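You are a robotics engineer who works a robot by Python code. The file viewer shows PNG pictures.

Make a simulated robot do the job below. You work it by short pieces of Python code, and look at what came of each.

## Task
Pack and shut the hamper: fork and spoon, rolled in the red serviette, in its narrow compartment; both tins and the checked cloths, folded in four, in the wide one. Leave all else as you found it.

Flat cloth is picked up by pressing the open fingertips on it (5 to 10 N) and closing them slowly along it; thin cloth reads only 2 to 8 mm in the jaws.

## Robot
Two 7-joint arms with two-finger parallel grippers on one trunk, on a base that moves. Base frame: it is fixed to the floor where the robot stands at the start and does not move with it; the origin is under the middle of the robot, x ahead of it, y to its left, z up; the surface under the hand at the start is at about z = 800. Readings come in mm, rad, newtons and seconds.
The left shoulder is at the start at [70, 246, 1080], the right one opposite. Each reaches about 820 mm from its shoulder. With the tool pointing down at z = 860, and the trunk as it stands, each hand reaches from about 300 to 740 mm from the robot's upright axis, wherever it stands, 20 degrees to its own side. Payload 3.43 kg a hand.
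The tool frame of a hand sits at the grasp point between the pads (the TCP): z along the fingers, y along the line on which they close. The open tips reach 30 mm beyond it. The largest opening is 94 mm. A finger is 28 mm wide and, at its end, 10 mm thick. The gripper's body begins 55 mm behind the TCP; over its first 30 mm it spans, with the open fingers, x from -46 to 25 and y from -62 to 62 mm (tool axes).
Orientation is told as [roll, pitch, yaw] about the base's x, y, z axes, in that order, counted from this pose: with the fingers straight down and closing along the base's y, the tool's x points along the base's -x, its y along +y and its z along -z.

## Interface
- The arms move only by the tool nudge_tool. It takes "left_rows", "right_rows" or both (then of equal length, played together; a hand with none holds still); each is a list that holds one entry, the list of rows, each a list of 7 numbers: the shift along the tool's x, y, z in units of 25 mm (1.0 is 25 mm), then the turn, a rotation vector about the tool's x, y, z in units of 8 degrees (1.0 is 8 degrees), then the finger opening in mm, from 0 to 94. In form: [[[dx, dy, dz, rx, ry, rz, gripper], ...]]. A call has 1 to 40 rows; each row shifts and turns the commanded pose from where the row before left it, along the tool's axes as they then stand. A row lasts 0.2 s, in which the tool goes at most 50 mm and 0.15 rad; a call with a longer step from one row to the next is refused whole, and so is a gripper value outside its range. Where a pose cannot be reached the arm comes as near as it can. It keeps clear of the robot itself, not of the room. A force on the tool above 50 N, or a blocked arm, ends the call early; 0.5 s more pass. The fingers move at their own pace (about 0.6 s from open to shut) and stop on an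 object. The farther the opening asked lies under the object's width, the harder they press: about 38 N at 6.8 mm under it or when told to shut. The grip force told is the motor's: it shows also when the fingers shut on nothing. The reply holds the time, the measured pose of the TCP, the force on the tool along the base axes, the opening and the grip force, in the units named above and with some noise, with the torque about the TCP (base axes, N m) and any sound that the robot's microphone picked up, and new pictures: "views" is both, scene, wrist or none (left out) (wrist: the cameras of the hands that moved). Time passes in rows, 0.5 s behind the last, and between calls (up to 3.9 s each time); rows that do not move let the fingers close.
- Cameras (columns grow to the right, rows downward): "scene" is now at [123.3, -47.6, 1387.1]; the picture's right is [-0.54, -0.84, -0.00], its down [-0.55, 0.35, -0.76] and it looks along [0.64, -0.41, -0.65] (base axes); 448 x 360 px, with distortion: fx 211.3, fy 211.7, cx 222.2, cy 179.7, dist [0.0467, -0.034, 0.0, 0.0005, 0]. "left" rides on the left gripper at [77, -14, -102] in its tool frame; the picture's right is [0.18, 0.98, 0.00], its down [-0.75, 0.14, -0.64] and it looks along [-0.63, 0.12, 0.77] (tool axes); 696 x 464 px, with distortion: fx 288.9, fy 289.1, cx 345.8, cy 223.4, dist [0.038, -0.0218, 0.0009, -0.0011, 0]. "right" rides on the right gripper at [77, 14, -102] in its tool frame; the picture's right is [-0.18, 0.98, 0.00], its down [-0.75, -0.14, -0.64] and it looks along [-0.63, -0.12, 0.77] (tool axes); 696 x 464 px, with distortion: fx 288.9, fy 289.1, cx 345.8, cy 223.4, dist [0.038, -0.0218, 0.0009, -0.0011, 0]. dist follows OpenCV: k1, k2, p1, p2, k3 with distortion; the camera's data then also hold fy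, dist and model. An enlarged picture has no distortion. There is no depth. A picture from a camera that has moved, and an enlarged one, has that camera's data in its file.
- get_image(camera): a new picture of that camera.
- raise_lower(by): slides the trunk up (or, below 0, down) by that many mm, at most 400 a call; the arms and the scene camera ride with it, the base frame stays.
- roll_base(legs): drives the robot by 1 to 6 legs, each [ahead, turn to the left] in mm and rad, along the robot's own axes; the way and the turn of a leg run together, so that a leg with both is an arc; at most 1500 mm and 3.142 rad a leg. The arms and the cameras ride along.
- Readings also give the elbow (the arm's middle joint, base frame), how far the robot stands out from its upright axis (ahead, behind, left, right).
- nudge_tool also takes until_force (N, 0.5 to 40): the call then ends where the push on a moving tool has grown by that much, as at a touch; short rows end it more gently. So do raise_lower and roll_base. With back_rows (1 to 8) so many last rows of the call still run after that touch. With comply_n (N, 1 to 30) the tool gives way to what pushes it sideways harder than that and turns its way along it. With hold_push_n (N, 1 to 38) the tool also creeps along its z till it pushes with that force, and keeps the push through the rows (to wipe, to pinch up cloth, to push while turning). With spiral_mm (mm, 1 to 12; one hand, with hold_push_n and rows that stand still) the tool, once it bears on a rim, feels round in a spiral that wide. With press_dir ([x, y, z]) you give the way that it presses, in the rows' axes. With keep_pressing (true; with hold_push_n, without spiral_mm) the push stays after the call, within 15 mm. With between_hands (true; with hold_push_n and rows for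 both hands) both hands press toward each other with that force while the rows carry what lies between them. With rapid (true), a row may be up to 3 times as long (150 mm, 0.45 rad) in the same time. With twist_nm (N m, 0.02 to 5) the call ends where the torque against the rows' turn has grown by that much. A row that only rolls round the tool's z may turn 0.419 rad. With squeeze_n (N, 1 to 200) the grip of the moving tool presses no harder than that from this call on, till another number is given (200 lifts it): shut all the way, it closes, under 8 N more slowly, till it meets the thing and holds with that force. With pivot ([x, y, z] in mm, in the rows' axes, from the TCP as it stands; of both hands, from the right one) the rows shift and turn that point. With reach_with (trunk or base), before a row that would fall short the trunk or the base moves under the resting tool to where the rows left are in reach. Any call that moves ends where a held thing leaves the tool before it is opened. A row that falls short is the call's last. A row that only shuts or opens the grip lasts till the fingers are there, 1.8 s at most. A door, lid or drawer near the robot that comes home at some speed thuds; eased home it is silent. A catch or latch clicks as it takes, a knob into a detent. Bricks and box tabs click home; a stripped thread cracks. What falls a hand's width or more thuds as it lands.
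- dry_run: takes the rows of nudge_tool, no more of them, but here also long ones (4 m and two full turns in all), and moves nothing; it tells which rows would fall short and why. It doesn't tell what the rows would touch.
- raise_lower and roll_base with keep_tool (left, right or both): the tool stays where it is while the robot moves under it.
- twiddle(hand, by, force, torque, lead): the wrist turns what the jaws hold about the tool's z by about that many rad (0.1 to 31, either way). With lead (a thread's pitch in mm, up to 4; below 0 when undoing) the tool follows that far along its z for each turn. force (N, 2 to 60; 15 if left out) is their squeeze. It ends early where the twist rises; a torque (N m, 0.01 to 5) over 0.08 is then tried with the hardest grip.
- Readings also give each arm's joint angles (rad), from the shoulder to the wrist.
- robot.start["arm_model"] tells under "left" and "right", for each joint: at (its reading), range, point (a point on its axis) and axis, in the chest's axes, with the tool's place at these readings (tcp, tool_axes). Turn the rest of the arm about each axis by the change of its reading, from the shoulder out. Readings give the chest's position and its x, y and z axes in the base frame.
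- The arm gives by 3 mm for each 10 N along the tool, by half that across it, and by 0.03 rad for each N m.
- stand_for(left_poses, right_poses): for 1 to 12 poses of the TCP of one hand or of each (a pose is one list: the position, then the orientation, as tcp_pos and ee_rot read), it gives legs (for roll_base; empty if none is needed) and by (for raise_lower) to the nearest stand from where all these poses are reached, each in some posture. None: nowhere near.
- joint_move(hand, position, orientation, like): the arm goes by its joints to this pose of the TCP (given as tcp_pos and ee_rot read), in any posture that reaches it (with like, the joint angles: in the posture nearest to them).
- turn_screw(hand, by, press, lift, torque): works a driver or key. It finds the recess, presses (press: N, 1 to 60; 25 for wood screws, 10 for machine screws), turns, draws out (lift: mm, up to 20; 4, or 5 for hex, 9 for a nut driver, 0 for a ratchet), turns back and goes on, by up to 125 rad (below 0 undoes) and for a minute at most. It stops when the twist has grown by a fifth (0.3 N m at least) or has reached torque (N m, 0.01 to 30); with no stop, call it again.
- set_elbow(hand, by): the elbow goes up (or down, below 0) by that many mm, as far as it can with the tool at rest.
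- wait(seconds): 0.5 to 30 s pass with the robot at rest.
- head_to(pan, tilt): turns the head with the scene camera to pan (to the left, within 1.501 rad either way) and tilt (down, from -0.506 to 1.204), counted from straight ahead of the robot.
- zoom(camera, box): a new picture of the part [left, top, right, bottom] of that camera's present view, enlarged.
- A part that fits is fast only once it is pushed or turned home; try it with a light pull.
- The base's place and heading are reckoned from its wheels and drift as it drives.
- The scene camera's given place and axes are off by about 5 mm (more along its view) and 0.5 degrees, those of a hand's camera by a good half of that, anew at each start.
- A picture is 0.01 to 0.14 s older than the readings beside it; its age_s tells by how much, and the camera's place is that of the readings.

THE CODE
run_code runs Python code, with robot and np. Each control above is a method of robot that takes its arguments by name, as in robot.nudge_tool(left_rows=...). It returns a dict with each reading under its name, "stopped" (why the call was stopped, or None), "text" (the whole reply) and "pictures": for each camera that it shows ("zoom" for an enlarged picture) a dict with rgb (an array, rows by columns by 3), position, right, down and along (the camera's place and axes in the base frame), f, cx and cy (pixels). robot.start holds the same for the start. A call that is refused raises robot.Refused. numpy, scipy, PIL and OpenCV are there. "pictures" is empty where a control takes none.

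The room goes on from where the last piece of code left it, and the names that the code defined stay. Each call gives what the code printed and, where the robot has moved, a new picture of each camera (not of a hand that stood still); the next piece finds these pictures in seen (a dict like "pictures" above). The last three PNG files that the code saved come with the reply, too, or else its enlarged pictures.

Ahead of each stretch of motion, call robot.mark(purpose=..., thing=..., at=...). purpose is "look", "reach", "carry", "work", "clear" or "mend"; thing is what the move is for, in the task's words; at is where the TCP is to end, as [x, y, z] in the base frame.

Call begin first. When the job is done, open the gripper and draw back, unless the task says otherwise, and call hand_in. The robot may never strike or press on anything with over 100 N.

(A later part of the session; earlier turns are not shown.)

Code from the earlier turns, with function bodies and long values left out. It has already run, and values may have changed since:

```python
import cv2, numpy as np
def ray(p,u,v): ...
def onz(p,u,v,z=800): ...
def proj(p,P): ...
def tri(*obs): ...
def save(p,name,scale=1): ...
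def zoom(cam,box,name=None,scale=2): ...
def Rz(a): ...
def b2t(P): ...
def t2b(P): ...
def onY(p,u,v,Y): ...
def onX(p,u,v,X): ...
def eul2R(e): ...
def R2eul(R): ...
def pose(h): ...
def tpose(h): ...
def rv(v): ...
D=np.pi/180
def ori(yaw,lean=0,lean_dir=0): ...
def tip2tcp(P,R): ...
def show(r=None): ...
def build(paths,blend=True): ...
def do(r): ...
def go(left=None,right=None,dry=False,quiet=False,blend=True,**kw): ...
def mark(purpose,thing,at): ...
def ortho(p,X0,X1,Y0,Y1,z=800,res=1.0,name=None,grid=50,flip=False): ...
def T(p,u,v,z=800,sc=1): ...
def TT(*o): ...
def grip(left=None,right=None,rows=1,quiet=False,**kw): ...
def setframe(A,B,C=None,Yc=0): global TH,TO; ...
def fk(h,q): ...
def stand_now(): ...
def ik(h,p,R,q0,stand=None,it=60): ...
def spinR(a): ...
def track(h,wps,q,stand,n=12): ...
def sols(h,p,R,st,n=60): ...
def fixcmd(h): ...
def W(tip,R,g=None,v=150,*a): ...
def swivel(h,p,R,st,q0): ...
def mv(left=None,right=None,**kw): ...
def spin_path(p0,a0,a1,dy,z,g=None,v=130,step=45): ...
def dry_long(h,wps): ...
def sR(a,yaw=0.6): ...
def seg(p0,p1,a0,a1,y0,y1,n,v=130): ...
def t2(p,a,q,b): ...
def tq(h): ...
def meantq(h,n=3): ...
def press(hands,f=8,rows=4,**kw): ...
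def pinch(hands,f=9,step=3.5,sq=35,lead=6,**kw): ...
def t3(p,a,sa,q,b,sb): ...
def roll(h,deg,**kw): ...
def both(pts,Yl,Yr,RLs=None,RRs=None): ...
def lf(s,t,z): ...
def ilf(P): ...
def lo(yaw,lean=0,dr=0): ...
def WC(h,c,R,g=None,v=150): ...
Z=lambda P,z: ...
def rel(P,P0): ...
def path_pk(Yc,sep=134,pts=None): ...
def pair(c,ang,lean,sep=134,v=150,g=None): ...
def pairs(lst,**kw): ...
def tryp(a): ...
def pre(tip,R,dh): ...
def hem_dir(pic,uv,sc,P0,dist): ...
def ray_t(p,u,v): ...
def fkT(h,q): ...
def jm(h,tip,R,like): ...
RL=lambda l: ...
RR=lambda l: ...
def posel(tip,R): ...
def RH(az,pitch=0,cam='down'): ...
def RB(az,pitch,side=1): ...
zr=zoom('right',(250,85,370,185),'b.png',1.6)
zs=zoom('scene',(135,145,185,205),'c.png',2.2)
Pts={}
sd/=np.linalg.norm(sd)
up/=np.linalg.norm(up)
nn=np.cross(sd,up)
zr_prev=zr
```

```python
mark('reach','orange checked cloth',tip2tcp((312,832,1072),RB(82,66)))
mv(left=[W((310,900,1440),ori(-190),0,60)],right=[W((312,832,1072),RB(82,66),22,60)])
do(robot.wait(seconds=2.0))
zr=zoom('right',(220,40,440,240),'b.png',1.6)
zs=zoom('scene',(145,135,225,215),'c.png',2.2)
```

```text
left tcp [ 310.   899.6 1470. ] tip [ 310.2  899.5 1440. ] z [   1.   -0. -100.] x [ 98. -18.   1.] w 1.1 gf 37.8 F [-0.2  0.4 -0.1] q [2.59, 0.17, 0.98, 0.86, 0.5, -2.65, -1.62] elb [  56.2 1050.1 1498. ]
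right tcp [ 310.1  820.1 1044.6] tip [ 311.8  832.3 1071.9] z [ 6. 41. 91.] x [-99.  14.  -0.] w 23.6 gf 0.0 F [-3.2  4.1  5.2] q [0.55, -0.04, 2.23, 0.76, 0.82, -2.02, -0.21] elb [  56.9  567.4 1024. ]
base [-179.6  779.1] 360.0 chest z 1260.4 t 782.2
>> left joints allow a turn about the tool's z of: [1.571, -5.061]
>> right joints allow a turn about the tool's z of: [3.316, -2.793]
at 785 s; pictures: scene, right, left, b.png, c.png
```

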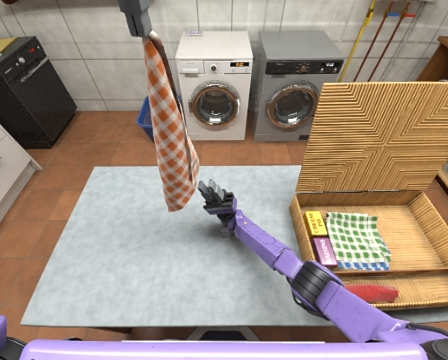

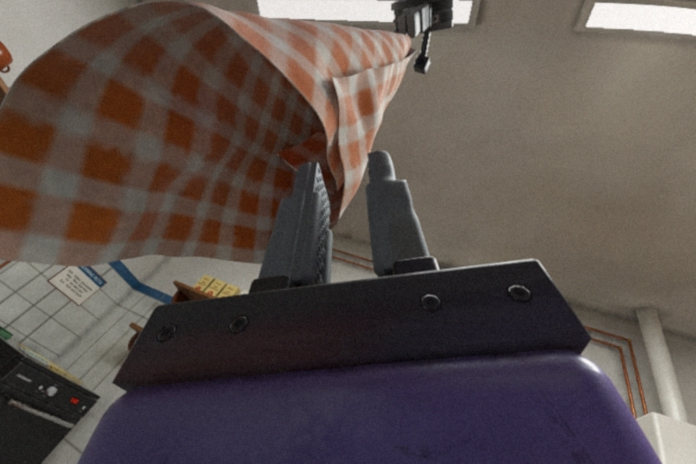

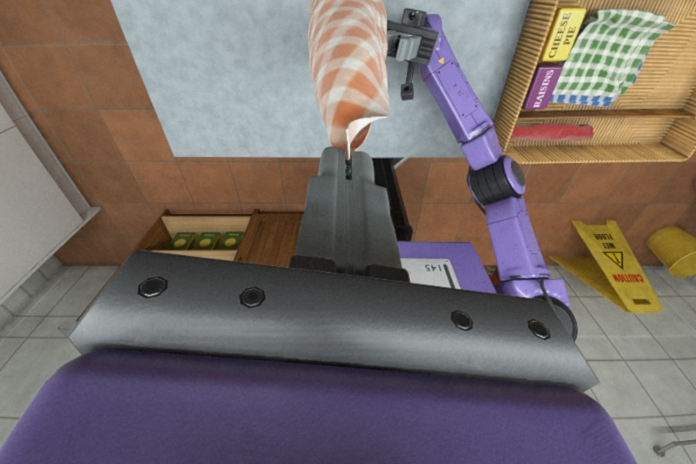

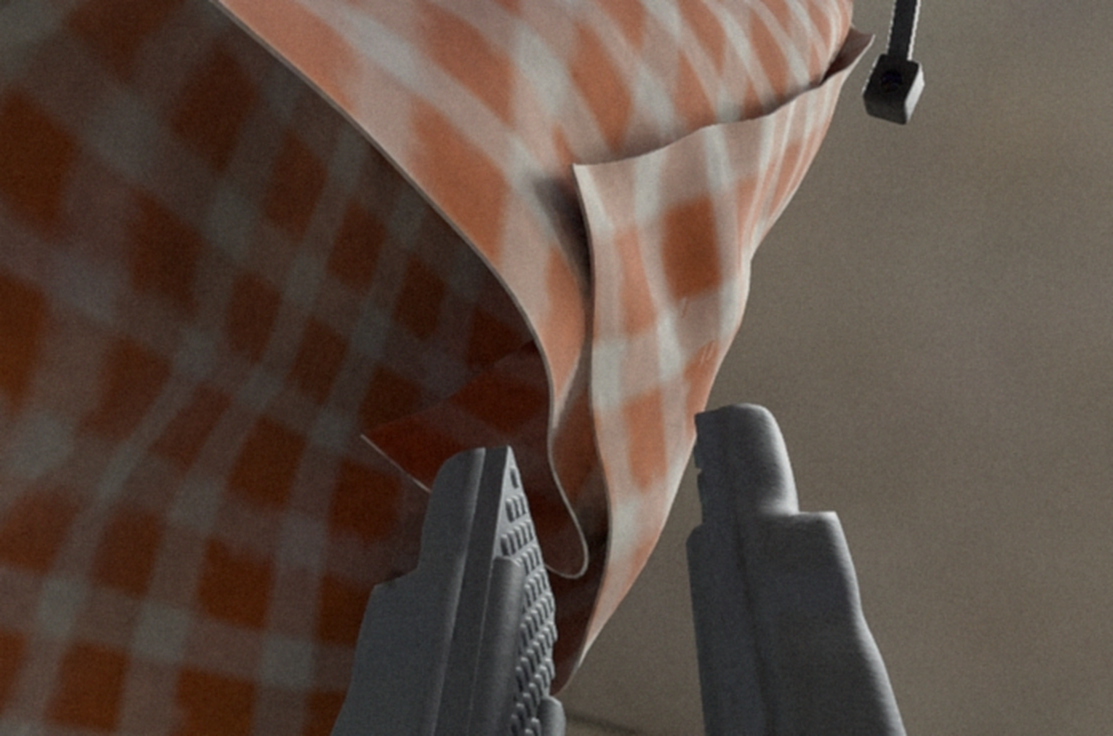

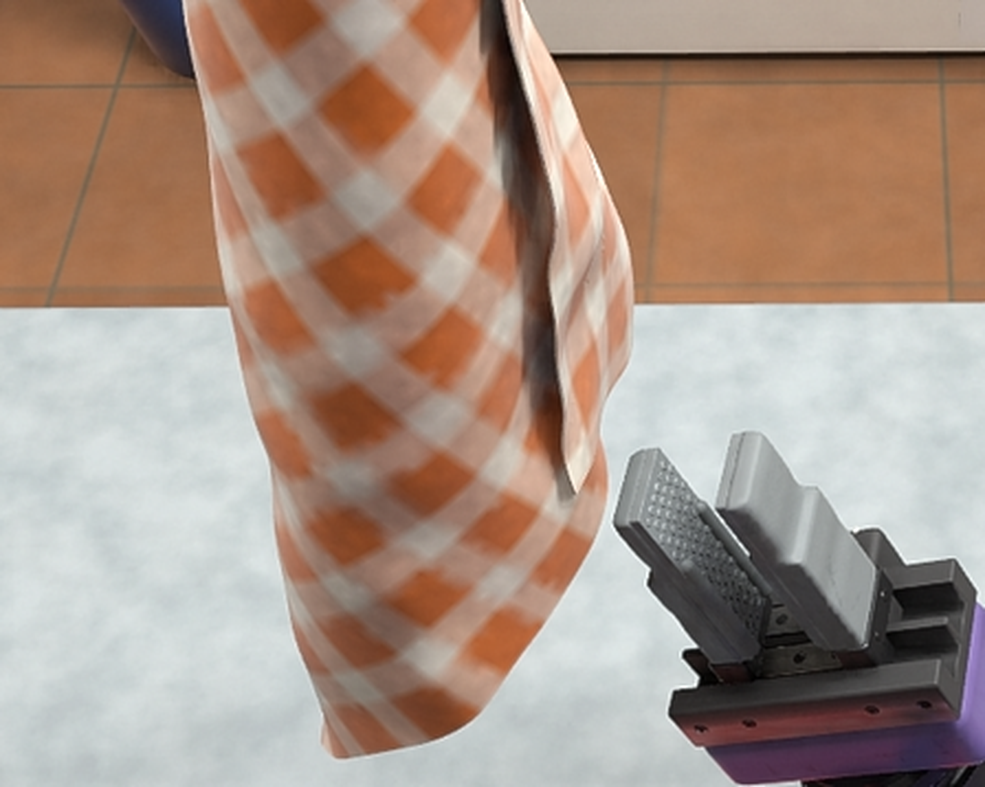

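```python
Wn,e=t3(zs,(576,494),2.2,zr,(574,165),1.6); print(Wn,e,Wn-Pts['tip'])
sh=Wn-Pts['tip']
zp=dict(zr_prev); zp['position']=np.array(zr_prev['position'])+(t2b(sh)-t2b([0,0,0]))
Bt,e=t3(zp,(288,432),1.6,zr,(362,436),1.6); print('B tip',Bt,e)
for a_,b_ in [((345,420),(480,375)),((435,645),(430,490))]:
    # curve intersections: walk along the edge in the new picture
    seg=np.linspace((362,436),np.array((362,436))+2.2*(np.array(b_)-(362,436)),80)
    best=min([(t3(zp,a_,1.6,zr,tuple(s),1.6)[1][0],tuple(s)) for s in seg]); P=t3(zp,a_,1.6,zr,best[1],1.6)[0]; print(best,P,(P-Bt),np.linalg.norm(P-Bt))
pR,RR_=tpose('right'); tipR=pR+30*RR_[:,2]; print(RR_.T@(Bt-tipR))
for z in (1105,1115,1125): print('V',z,T(zr,575,575,z=z,sc=1.6),'hem mid',T(zr,550,440,z=z,sc=1.6))
```

```text
[ 280.3  853.3 1109.3] [0.3, 0.3] [-11.9 -87.5  17.6]
B tip [ 339.6  914.9 1118. ] [3.8, 3.8]
(3.0, (np.float64(362.0), np.float64(436.0))) [ 355.9  932.9 1139.4] [16.3 18.  21.3] 32.333954439652274
(0.0, (np.float64(456.6835443037975), np.float64(511.1898734177215))) [ 356.7  891.7 1117.1] [ 17.2 -23.3  -0.9] 28.927642842002573
[-15.7 -59.   77.1]
V 1105 [ 356.1  857.6 1105. ] hem mid [ 326.2  859.9 1105. ]
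V 1115 [ 364.9  863.2 1115. ] hem mid [ 333.   865.6 1115. ]
V 1125 [ 373.8  868.7 1125. ] hem mid [ 339.9  871.3 1125. ]
at 785 s; pictures: none, as the robot has not moved
```

```python
Rb=RB(64,70)
a=dict(left=[W((310,882,1455),ori(-178),0,50),W((310,865,1455),ori(-165),0,50)],right=[W((322,850,1076),RB(73,68),24,50),W((335,868,1088),Rb,26,50)])
print(tryp(a))
b=dict(left=a['left']+[a['left'][-1]],right=a['right']+[W((345,890,1160),Rb,26,50)]); print(tryp(b))
```

```text
dry 9 rows: ['every row is in reach']

dry 16 rows: ['every row is in reach']
at 786 s; pictures: scene
```

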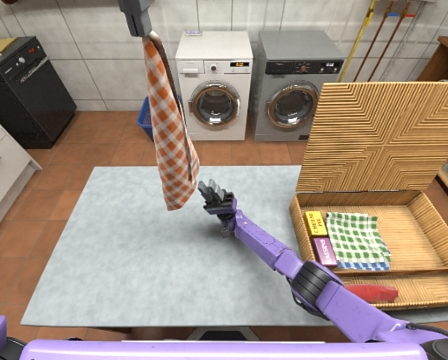

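```python
mark('reach','orange checked cloth',tip2tcp((335,868,1088),Rb))
mv(**a)
do(robot.wait(seconds=2.0))
zr=zoom('right',(240,40,460,240),'b.png',1.6)
zs=zoom('scene',(150,130,230,210),'c.png',2.2)
```

```text
left tcp [ 310.3  864.1 1484.7] tip [ 310.4  864.  1454.7] z [   0.   -0. -100.] x [97. 26.  0.] w 1.1 gf 37.4 F [-0.   0.5 -0.5] q [2.61, -0.04, 0.74, 0.64, 0.86, -2.78, -1.15] elb [  54.2  993.7 1498. ]
right tcp [ 330.7  859.4 1059.5] tip [ 335.2  868.6 1087.7] z [15. 31. 94.] x [-90.  44.   0.] w 26.6 gf 0.1 F [-4.3  3.5  5.3] q [0.68, -0.24, 2.12, 0.46, 1.13, -2.14, -0.47] elb [  76.3  626.5 1057. ]
base [-179.6  779.1] 360.0 chest z 1260.6 t 788.0
>> left joints allow a turn about the tool's z of: [1.92, -4.363]
>> right joints allow a turn about the tool's z of: [3.491, -0.524]
at 790 s; pictures: scene, right, left, b.png, c.png
```

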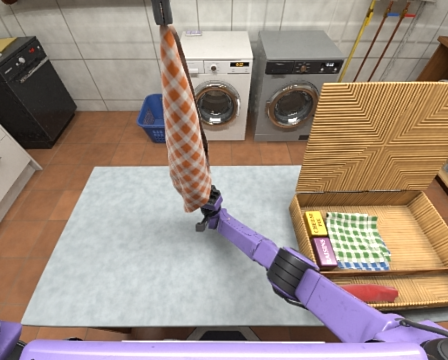

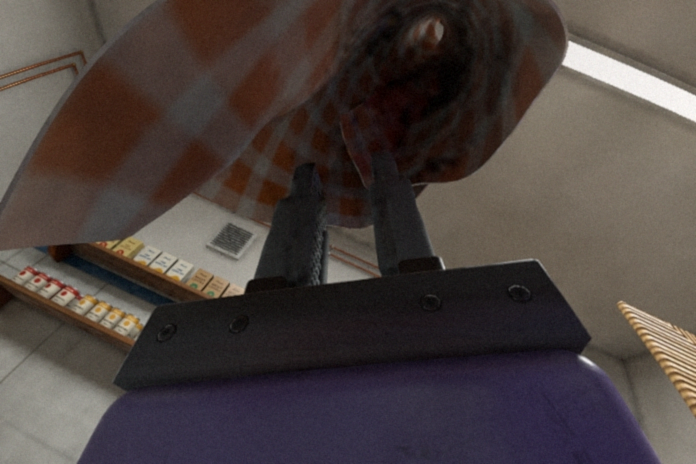

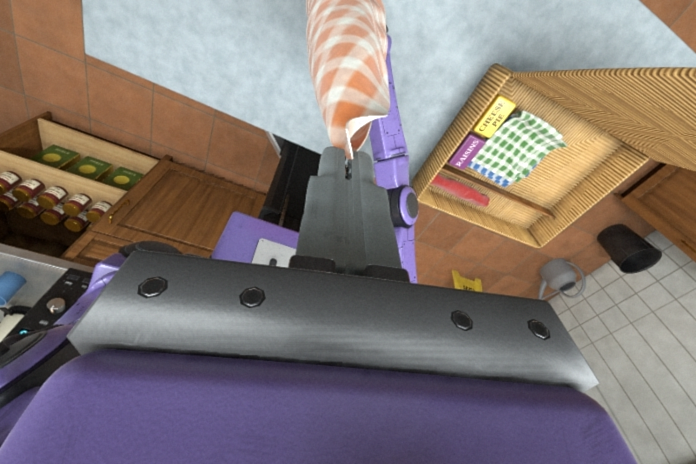

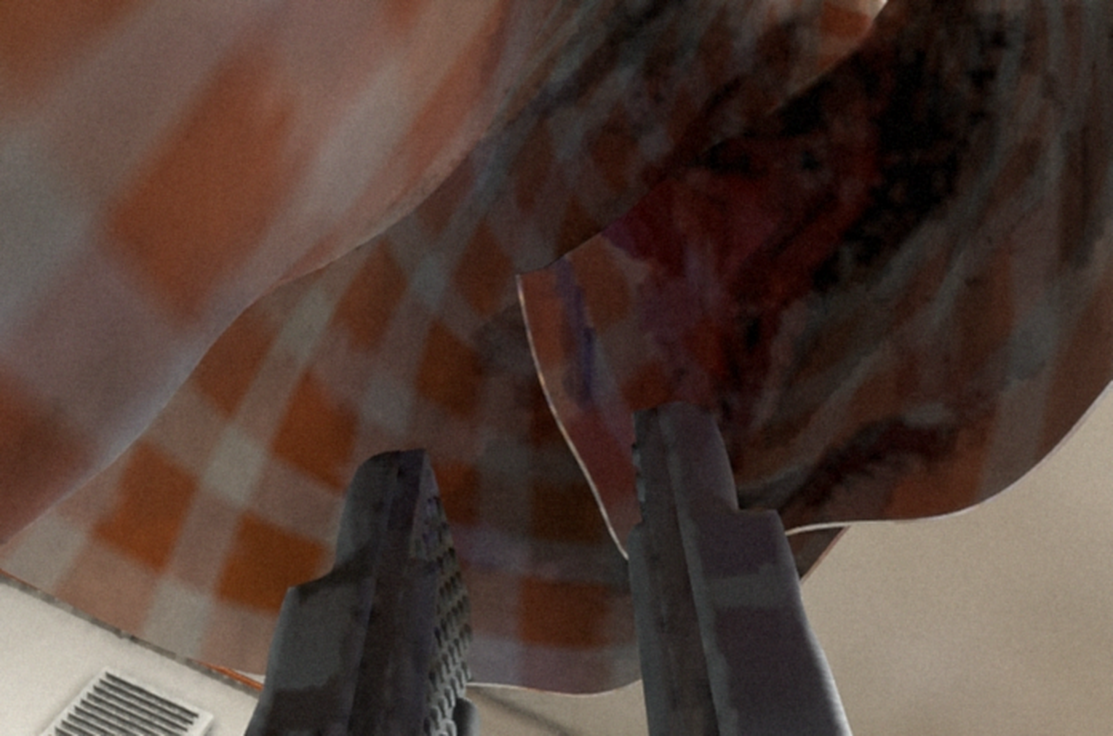

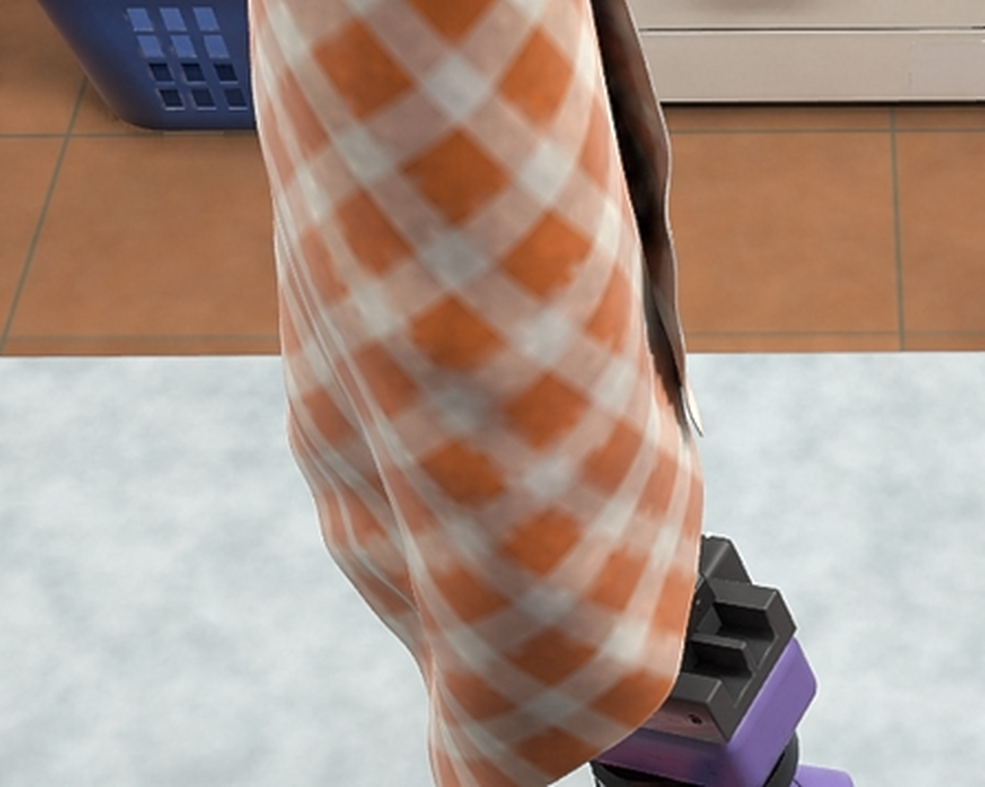

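```python
pR,RR_=tpose('right'); tipR=pR+30*RR_[:,2]
for z in (1120,1133,1146):
    Ps=[T(zr,*uv,z=z,sc=1.6) for uv in [(518,276),(555,410),(628,560)]]
    print(z,Ps[0],[RR_.T@(P-tipR) for P in Ps])
zr_a=zr
```

```text
1120 [ 322.8  886.9 1120. ] [array([19.5,  0.6, 34.1]), array([-3.2,  2.3, 33.6]), array([-33.2,  10.3,  30.9])]
1133 [ 329.9  890.1 1133. ] [array([14.6, -0.6, 48.4]), array([-10.1,   1.2,  47.9]), array([-42.7,   9.9,  44.9])]
1146 [ 337.1  893.4 1146. ] [array([ 9.6, -1.9, 62.7]), array([-17. ,   0.1,  62.2]), array([-52.2,   9.5,  58.9])]
at 790 s; pictures: none, as the robot has not moved
```

```python
x_,y_,z_=RR_.T
mark('reach','orange checked cloth',pR+68*z_)
mv(right=[W(tipR+35*z_+1*x_,RR_,24,45)],quiet=True)
zr=zoom('right',(260,80,440,240),'b.png',1.6)
```

```text
at 792 s; pictures: scene, right, b.png
```

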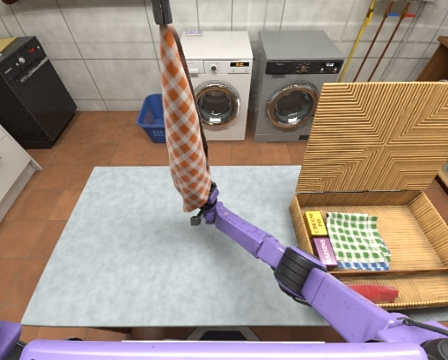

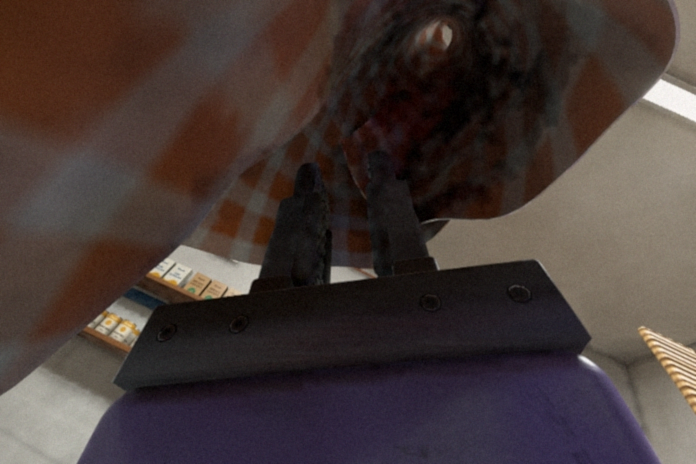

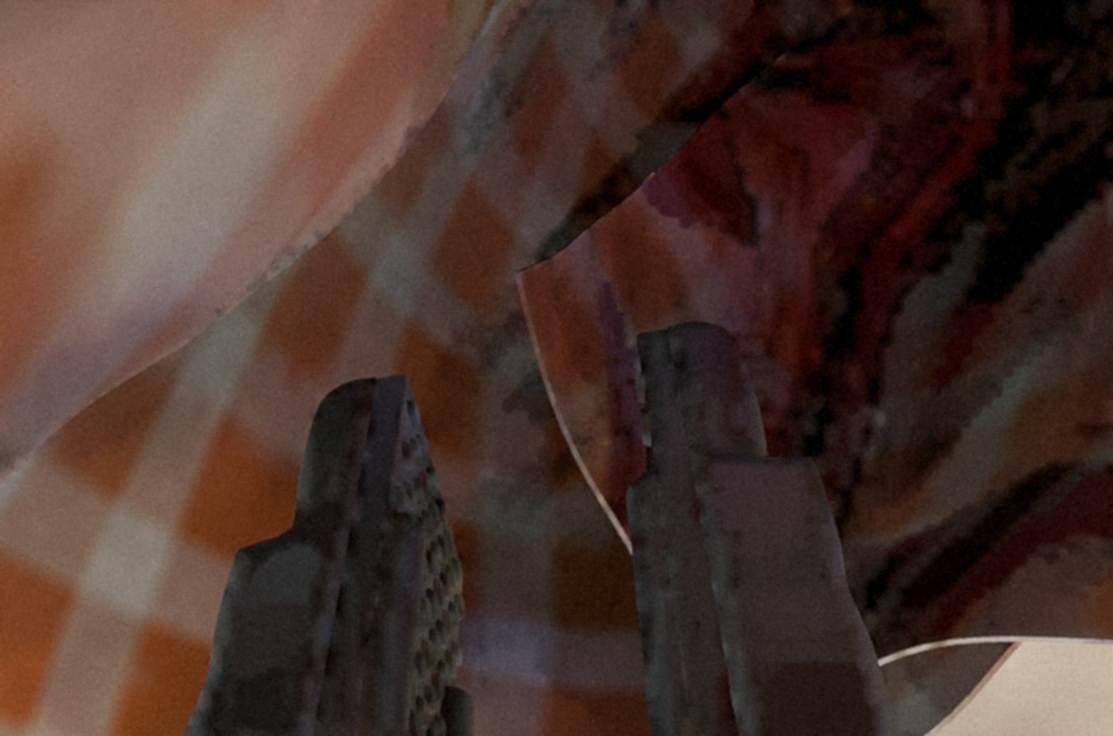

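```python
pR,RR_=tpose('right'); tipR=pR+30*RR_[:,2]
Bt,e=t3(zr_a,(518,276),1.6,zr,(518,272),1.6); print(Bt,e,RR_.T@(Bt-tipR))
for z in (1133,1140,1146):
    Ps=[T(zr,*uv,z=z,sc=1.6) for uv in [(518,272),(560,420),(632,552)]]
    print(z,[RR_.T@(P-tipR) for P in Ps])
```

```text
[ 335.1  892.1 1142.8] [0.4, 0.4] [10.  -0.5 23.7]
1133 [array([14.7,  1. , 12.7]), array([-4.7,  2.4, 12.3]), array([-24.3,   8.3,  10.3])]
1140 [array([11.4,  0.2, 20.4]), array([-9. ,  1.7, 20. ]), array([-29.8,   7.9,  17.9])]
1146 [array([ 8.5, -0.4, 27.1]), array([-12.8,   1.1,  26.6]), array([-34.4,   7.6,  24.4])]
at 792 s; pictures: none, as the robot has not moved
```

```python
x_,y_,z_=RR_.T
mv(right=[W(tipR+45*z_-3*x_+3*y_,RR_,22,45)],quiet=True)
zr=zoom('right',(260,80,440,240),'a.png',1.6)
grip(right=0,rows=2,squeeze_n=35)
zr=zoom('right',(260,80,440,240),'b.png',1.6)
```

```text
left tcp [ 309.9  864.2 1485.2] tip [ 310.   864.2 1455.2] z [   0.   -0. -100.] x [97. 26.  0.] w 1.1 gf 38.2 F [-0.3  0.5 -0.1] q [2.61, -0.04, 0.74, 0.64, 0.87, -2.79, -1.15] elb [  54.2  993.8 1499. ]
right tcp [ 344.4  881.5 1136.1] tip [ 349.   890.6 1164.3] z [15. 30. 94.] x [-90.  44.   0.] w 6.1 gf 20.3 F [-3.5  4.3  5.1] q [0.73, -0.13, 2.05, 0.81, 1.06, -1.77, -0.75] elb [  89.6  596.3 1058. ]
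base [-179.6  779.1] 360.0 chest z 1260.6 t 795.2
>> left_mean force: [0.06, -0.64, -0.06]
>> right_mean force: [1.28, -5.35, 5.06]
>> right joints allow a turn about the tool's z of: [3.665, -2.269]
at 795 s; pictures: scene, right, a.png, b.png
```

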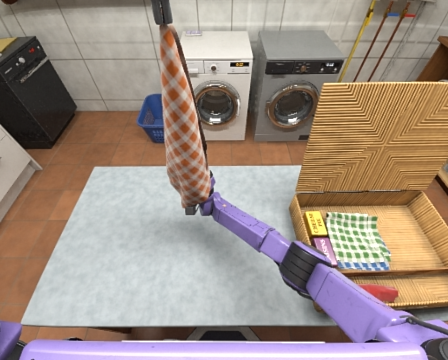

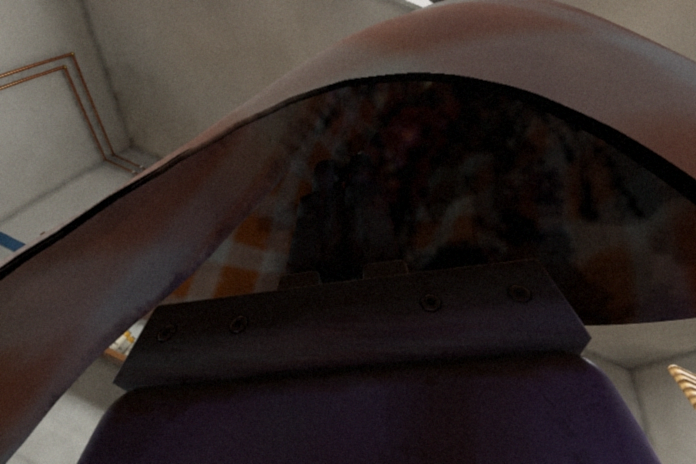

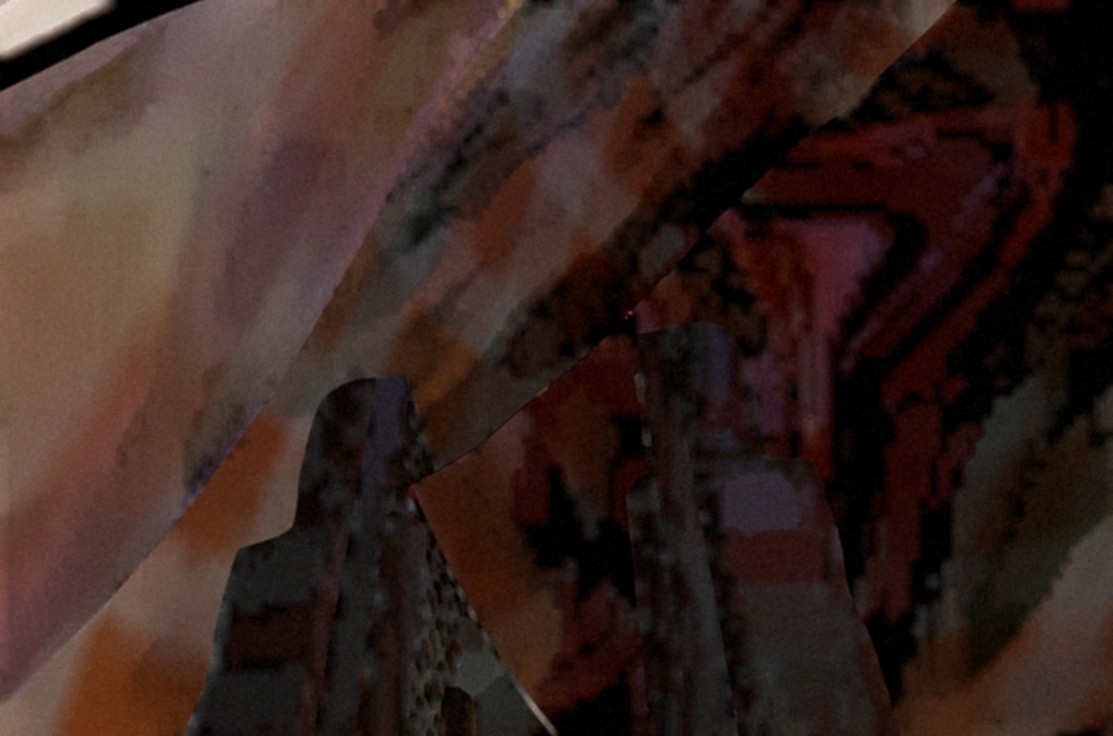

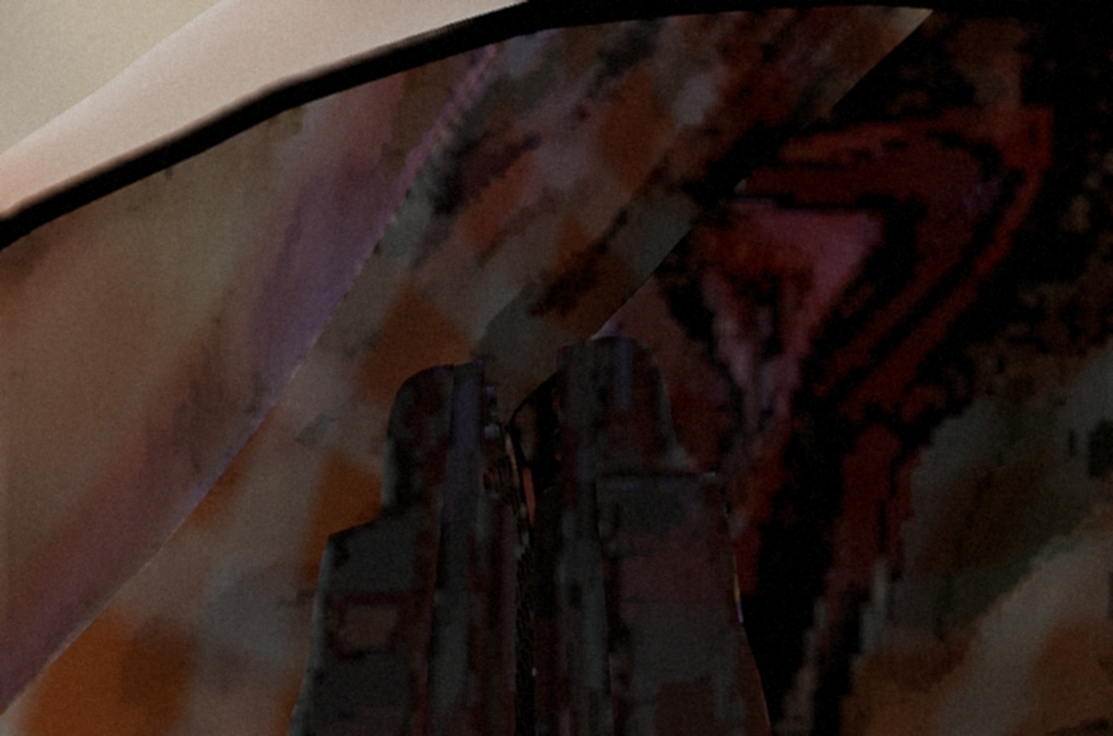

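```python
RRr=lambda az,pt,rl: RH(az,pt)@Rz(rl*D)
print(np.abs(RRr(64,70,90)-RB(64,70)).max())
Lw=[W((325,890,1400),ori(-125),0,90),W((335,935,1310),ori(-95),0,110),W((340,955,1250),ori(-90),0,110),W((340,962,1215),ori(-90),0,110),W((340,962,1200),ori(-90),0,110)]
for last in (-90,-120):
    Rw=[W((338,800,1160),RRr(72,40,80),0,90),W((335,715,1180),RRr(80,8,30),0,110),W((338,690,1200),RRr(82,-10,-30),0,110),W((338,682,1200),RRr(82,-22,-70),0,110),W((338,680,1200),RRr(82,-28,last),0,110)]
    print(last,tryp(dict(left=Lw,right=Rw)))
```

```text
2.220446049250313e-16
-90 dry 38 rows: ['every row is in reach']

-120 dry 43 rows: ['every row is in reach']
at 795 s; pictures: scene
```

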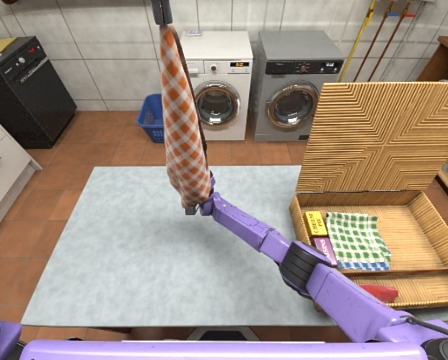

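```python
mark('work','orange checked cloth',tip2tcp((335,715,1180),RRr(80,8,30)))
mv(left=Lw[:2],right=Rw[:2])
zs=zoom('scene',(110,40,300,240),'c.png',2)
```

```text
left tcp [ 335.1  933.8 1339.4] tip [ 335.2  933.8 1309.4] z [   0.   -0. -100.] x [  9. 100.   0.] w 1.1 gf 37.1 F [-0.5  0.6  0.4] q [2.79, 0.08, 0.36, 1.34, 0.37, -1.81, -0.76] elb [  14.3 1037.9 1523. ]
right tcp [ 330.4  686.4 1176.2] tip [ 335.4  715.6 1180.5] z [17. 98. 14.] x [-47.  21. -86.] w 5.7 gf 37.9 F [-0.9  6.5  2.9] q [1.15, 1.08, 1.75, 1.85, 0.36, -0.8, -1.23] elb [  41.3  290.8 1199.1]
base [-179.6  779.1] 360.0 chest z 1260.6 t 799.9
>> left joints allow a turn about the tool's z of: [3.491, -2.443]
>> right joints allow a turn about the tool's z of: [4.712, -2.269]
at 800 s; pictures: scene, right, left, c.png
```

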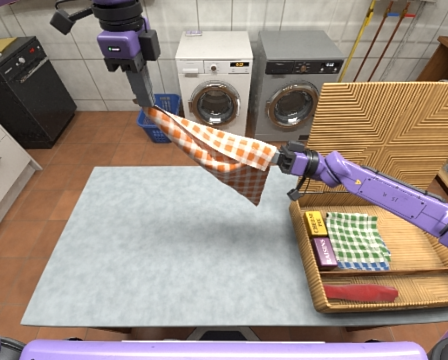

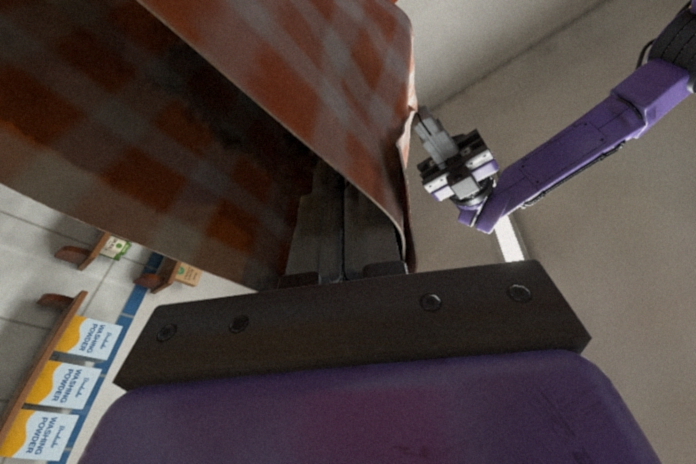

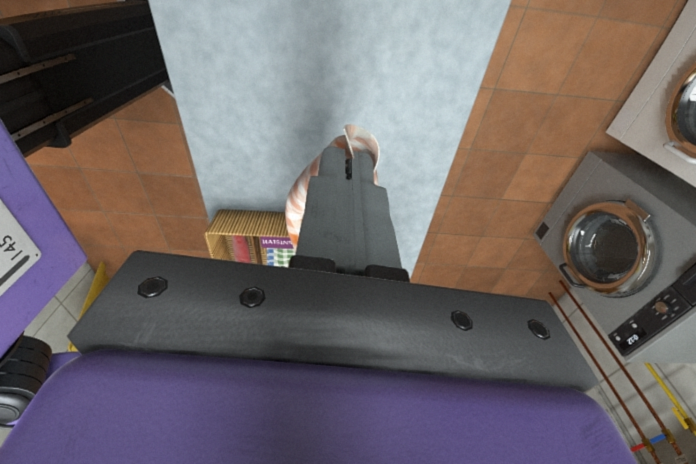

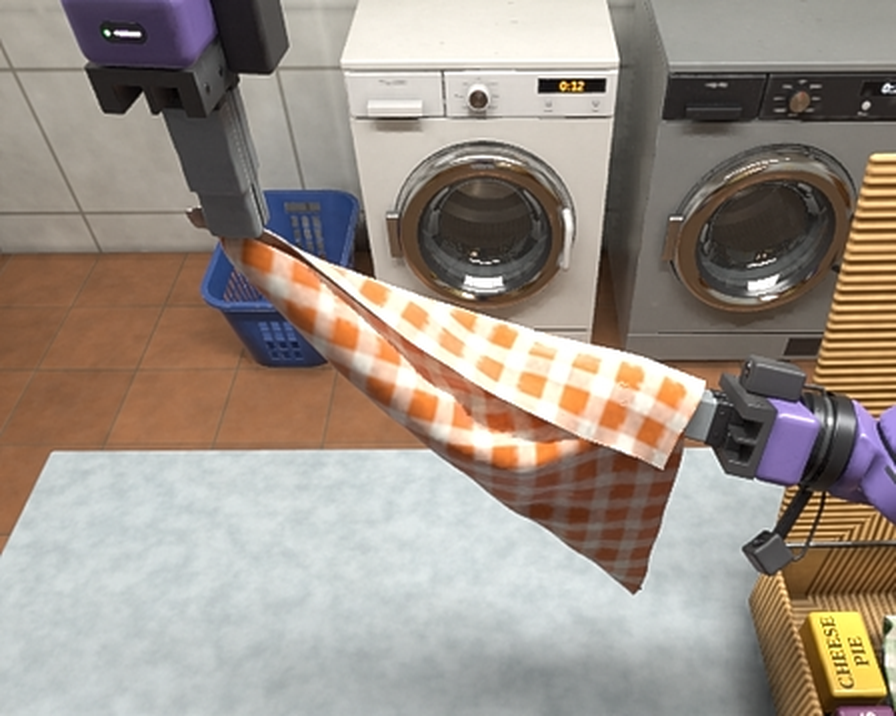

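```python
a=dict(left=[W((340,950,1250),ori(-90),0,110),W((340,950,1190),ori(-90),0,110)],right=[W((335,695,1230),RRr(82,-15,65),0,110),W((335,690,1280),RRr(82,-40,100),0,110)])
mark('work','orange checked cloth',a['right'][-1][0])
mv(**a)
zs=zoom('scene',(110,40,320,240),'c.png',2)
```

```text
left tcp [ 340.2  948.7 1219.9] tip [ 340.1  948.7 1189.9] z [  -0.    0. -100.] x [  0. 100.   0.] w 1.1 gf 38.1 F [0.  0.  1.2] q [2.72, 0.1, 0.3, 1.59, 0.17, -1.4, -0.85] elb [  34.6 1044.2 1511. ]
right tcp [ 332.2  667.6 1299.6] tip [ 335.5  690.4 1280.3] z [ 11.  76. -64.] x [-96.  25.  13.] w 5.3 gf 38.4 F [ 0.5  4.5 -0.3] q [2.35, 0.89, 1.05, 1.73, -0.14, -1.16, 1.18] elb [  43.7  323.  1391. ]
base [-179.6  779.1] 360.0 chest z 1259.4 t 803.8
>> left joints allow a turn about the tool's z of: [3.665, -1.92]
>> right joints allow a turn about the tool's z of: [2.618, -4.887]
at 804 s; pictures: scene, right, left, c.png
```

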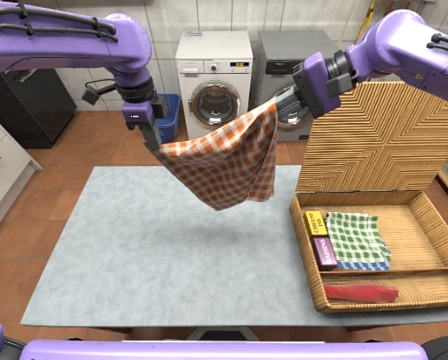

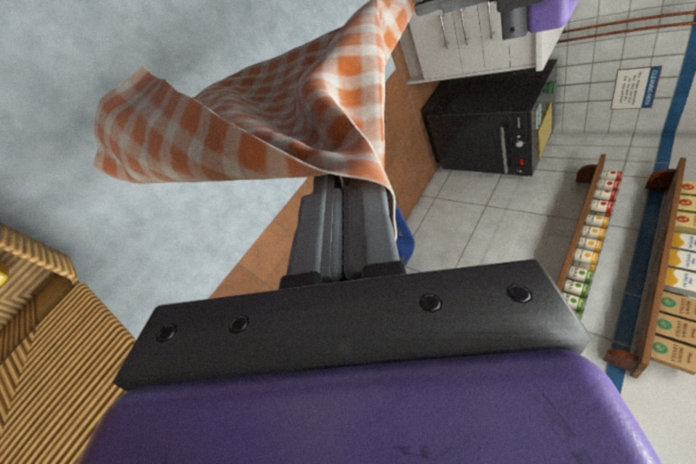

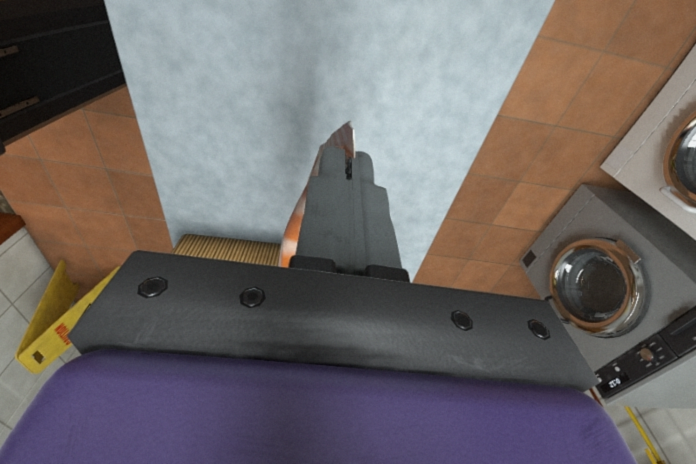

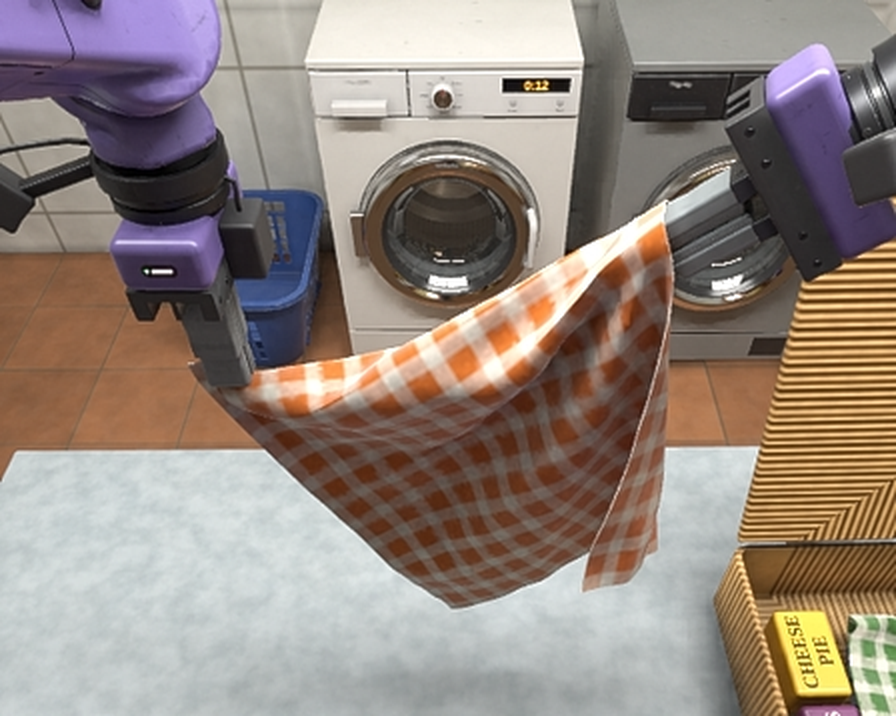

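```python
a=dict(left=[W((340,952,1195),ori(-90),0,120),W((340,956,1200),ori(-90),0,120),W((340,960,1200),ori(-90),0,120)],
       right=[W((335,688,1260),RRr(82,-36,10),0,150),W((336,682,1235),RRr(82,-30,-80),0,150),W((338,674,1212),RRr(82,-24,-165),0,150)])
print(tryp(a))
mark('work','orange checked cloth',a['right'][-1][0])
mv(**a)
zs=zoom('scene',(110,60,320,260),'c.png',2)
```

```text
dry 36 rows: ['right hand would fall short: row 35, 36 (row 35: joint 3, 7 at its end (1 is at the shoulder); short by 3.0 mm and 0.122 rad; another posture of the arm reaches the last pose; with reach_with the robot looks for a place from which the rows are in reach)']

dry 36 rows: ['right hand would fall short: row 35, 36 (row 35: joint 3, 7 at its end (1 is at the shoulder); short by 3.0 mm and 0.122 rad; another posture of the arm reaches the last pose; with reach_with the robot looks for a place from which the rows are in reach)']

Traceback (most recent call last):
  File "code303", line 5, in <module>
    mv(**a)
    ~~^^^^^
  File "code39", line 7, in mv
    print(b.getvalue()); raise RuntimeError('not in reach')
                         ^^^^^^^^^^^^^^^^^^^^^^^^^^^^^^^^^^
RuntimeError: not in reach
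at 807 s; pictures: scene
```

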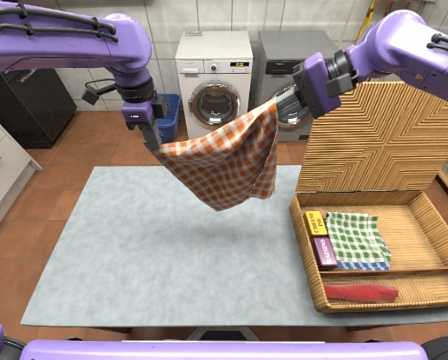

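```python
a=dict(left=[W((340,952,1195),ori(-90),0,120),W((340,956,1200),ori(-90),0,120),W((340,960,1200),ori(-90),0,120)],
       right=[W((335,688,1260),RRr(82,-36,20),0,150),W((336,682,1235),RRr(82,-32,-60),0,150),W((338,674,1212),RRr(82,-28,-135),0,150)])
mark('work','orange checked cloth',a['right'][-1][0])
mv(**a)
zs=zoom('scene',(110,60,320,260),'c.png',2)
```

```text
left tcp [ 340.6  958.7 1230.2] tip [ 340.5  958.7 1200.2] z [  -0.    0. -100.] x [  0. 100.  -0.] w 1.1 gf 38.3 F [-0.6  0.3 -0.4] q [2.73, 0.11, 0.29, 1.58, 0.18, -1.43, -0.86] elb [  31.1 1049.2 1514. ]
right tcp [ 335.4  648.  1226.1] tip [ 339.   674.3 1212.1] z [ 12.  88. -47.] x [75. 23. 62.] w 5.3 gf 38.3 F [-0.   4.4  0.9] q [1.4, 1.09, 1.93, 1.83, -0.51, -1.15, -2.91] elb [  47.1  288.  1243. ]
base [-179.6  779.1] 360.0 chest z 1260.4 t 814.2
>> left joints allow a turn about the tool's z of: [3.665, -2.094]
>> right joints allow a turn about the tool's z of: [6.283, -0.349]
at 814 s; pictures: scene, right, left, c.png
```

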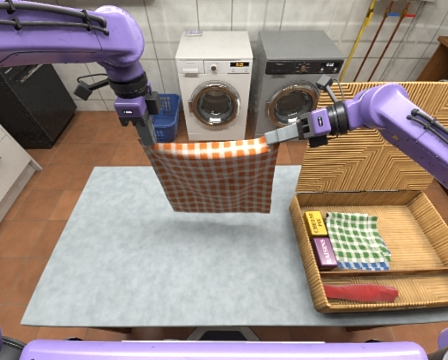

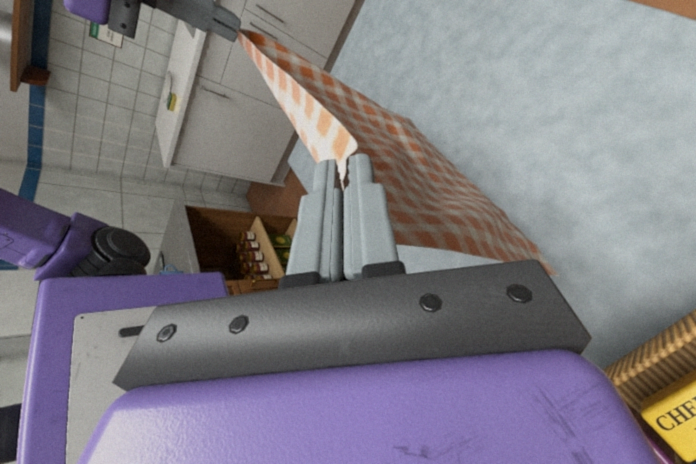

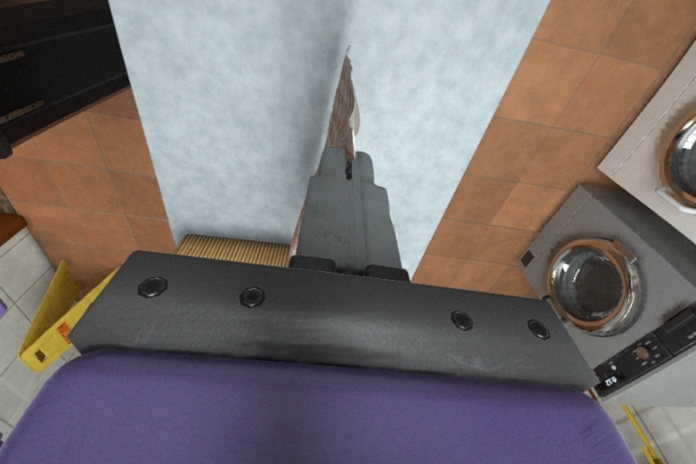

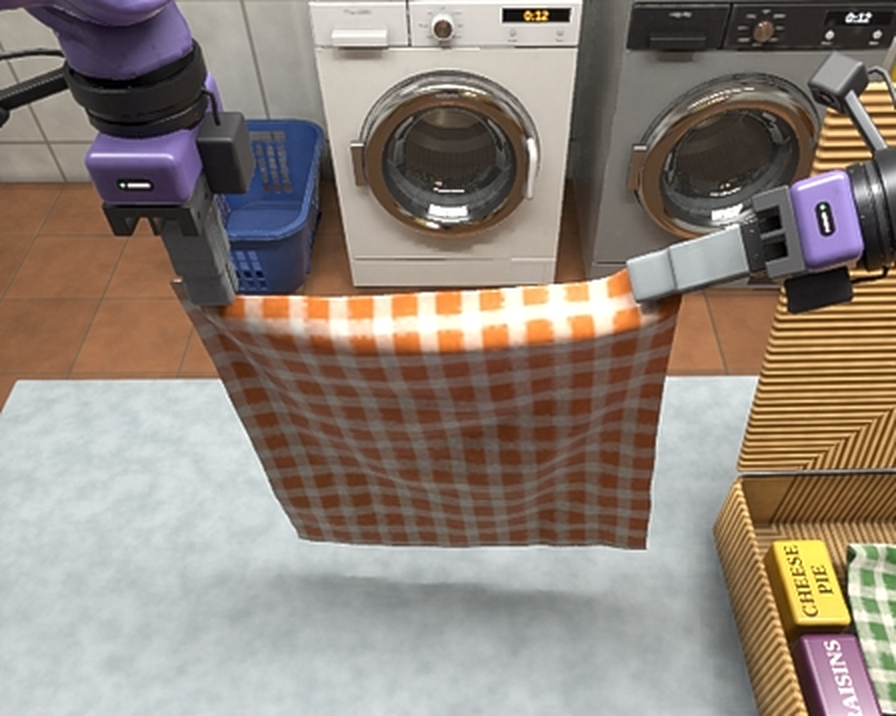

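```python
print('LL',t3(zs,(300,538),2,seen['left'],(350,45),1)); print('LR',t3(zs,(647,549),2,seen['right'],(557,275),1))
print('A',t3(zs,(175,280),2,seen['left'],(352,124),1))
zl=zoom('left',(290,100,410,200),'a.png',1.4); zr=zoom('right',(280,110,410,220),'b.png',1.4)
```

```text
LL (array([347.5, 963.3, 857.6]), [5.8, 5.8])
LR (array([315.4, 612.4, 899.8]), [1.3, 1.3])
A (array([ 341.7,  984.4, 1207.3]), [6.6, 6.6])
at 815 s; pictures: a.png, b.png
```

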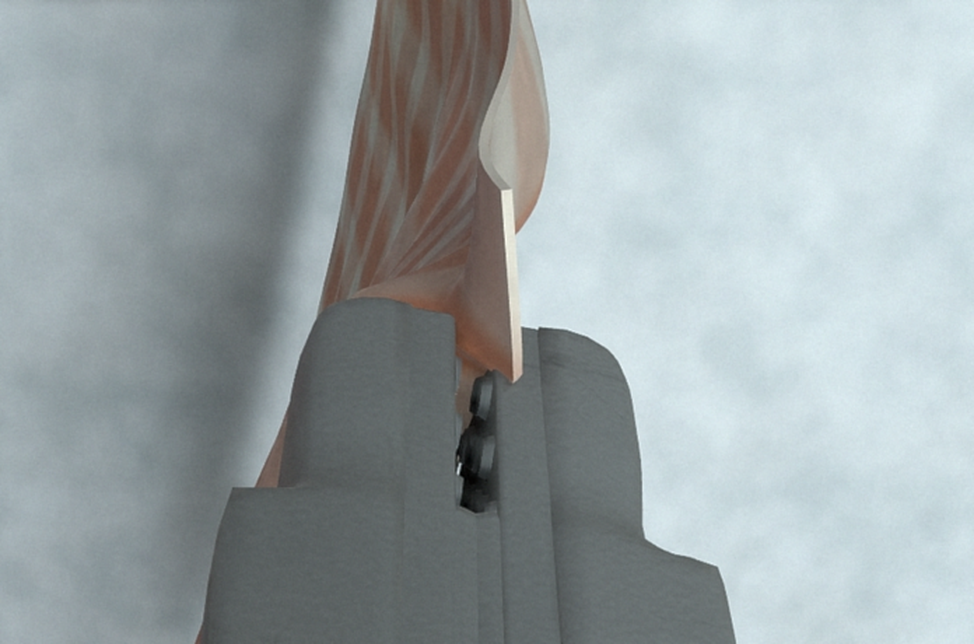

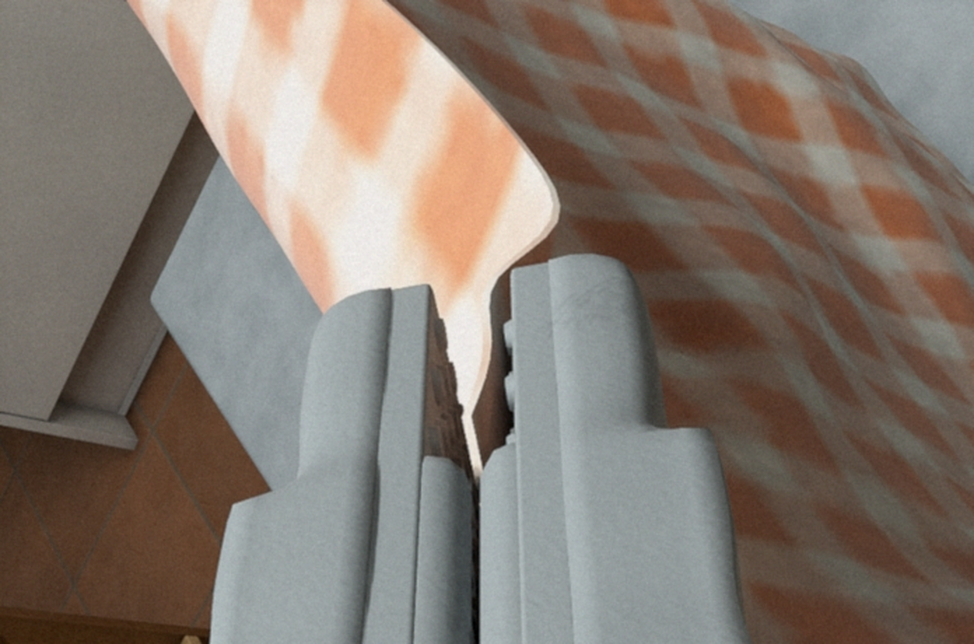

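```python
YL,YR=1010,714
Lw=[W((350,YL,1170),ori(-90),0,90),W((350,YL,1156),ori(-90),0,60),W((328,YL,1132),ori(-90),0,100),W((285,YL,1085),ori(-90),0,120),W((160,YL,950),ori(-90),0,120)]
Rw=[W((362,YR,1150),RRr(82,-28,-128),0,90),W((362,YR,1134),RRr(82,-28,-128),0,60),W((340,YR,1110),RRr(82,-28,-128),0,100),W((297,YR,1064),RRr(82,-30,-125),0,120),W((170,YR,940),RRr(82,-34,-120),0,120)]
print(tryp(dict(left=Lw,right=Rw)))
```

```text
dry 19 rows: ['every row is in reach']
at 815 s; pictures: scene
```

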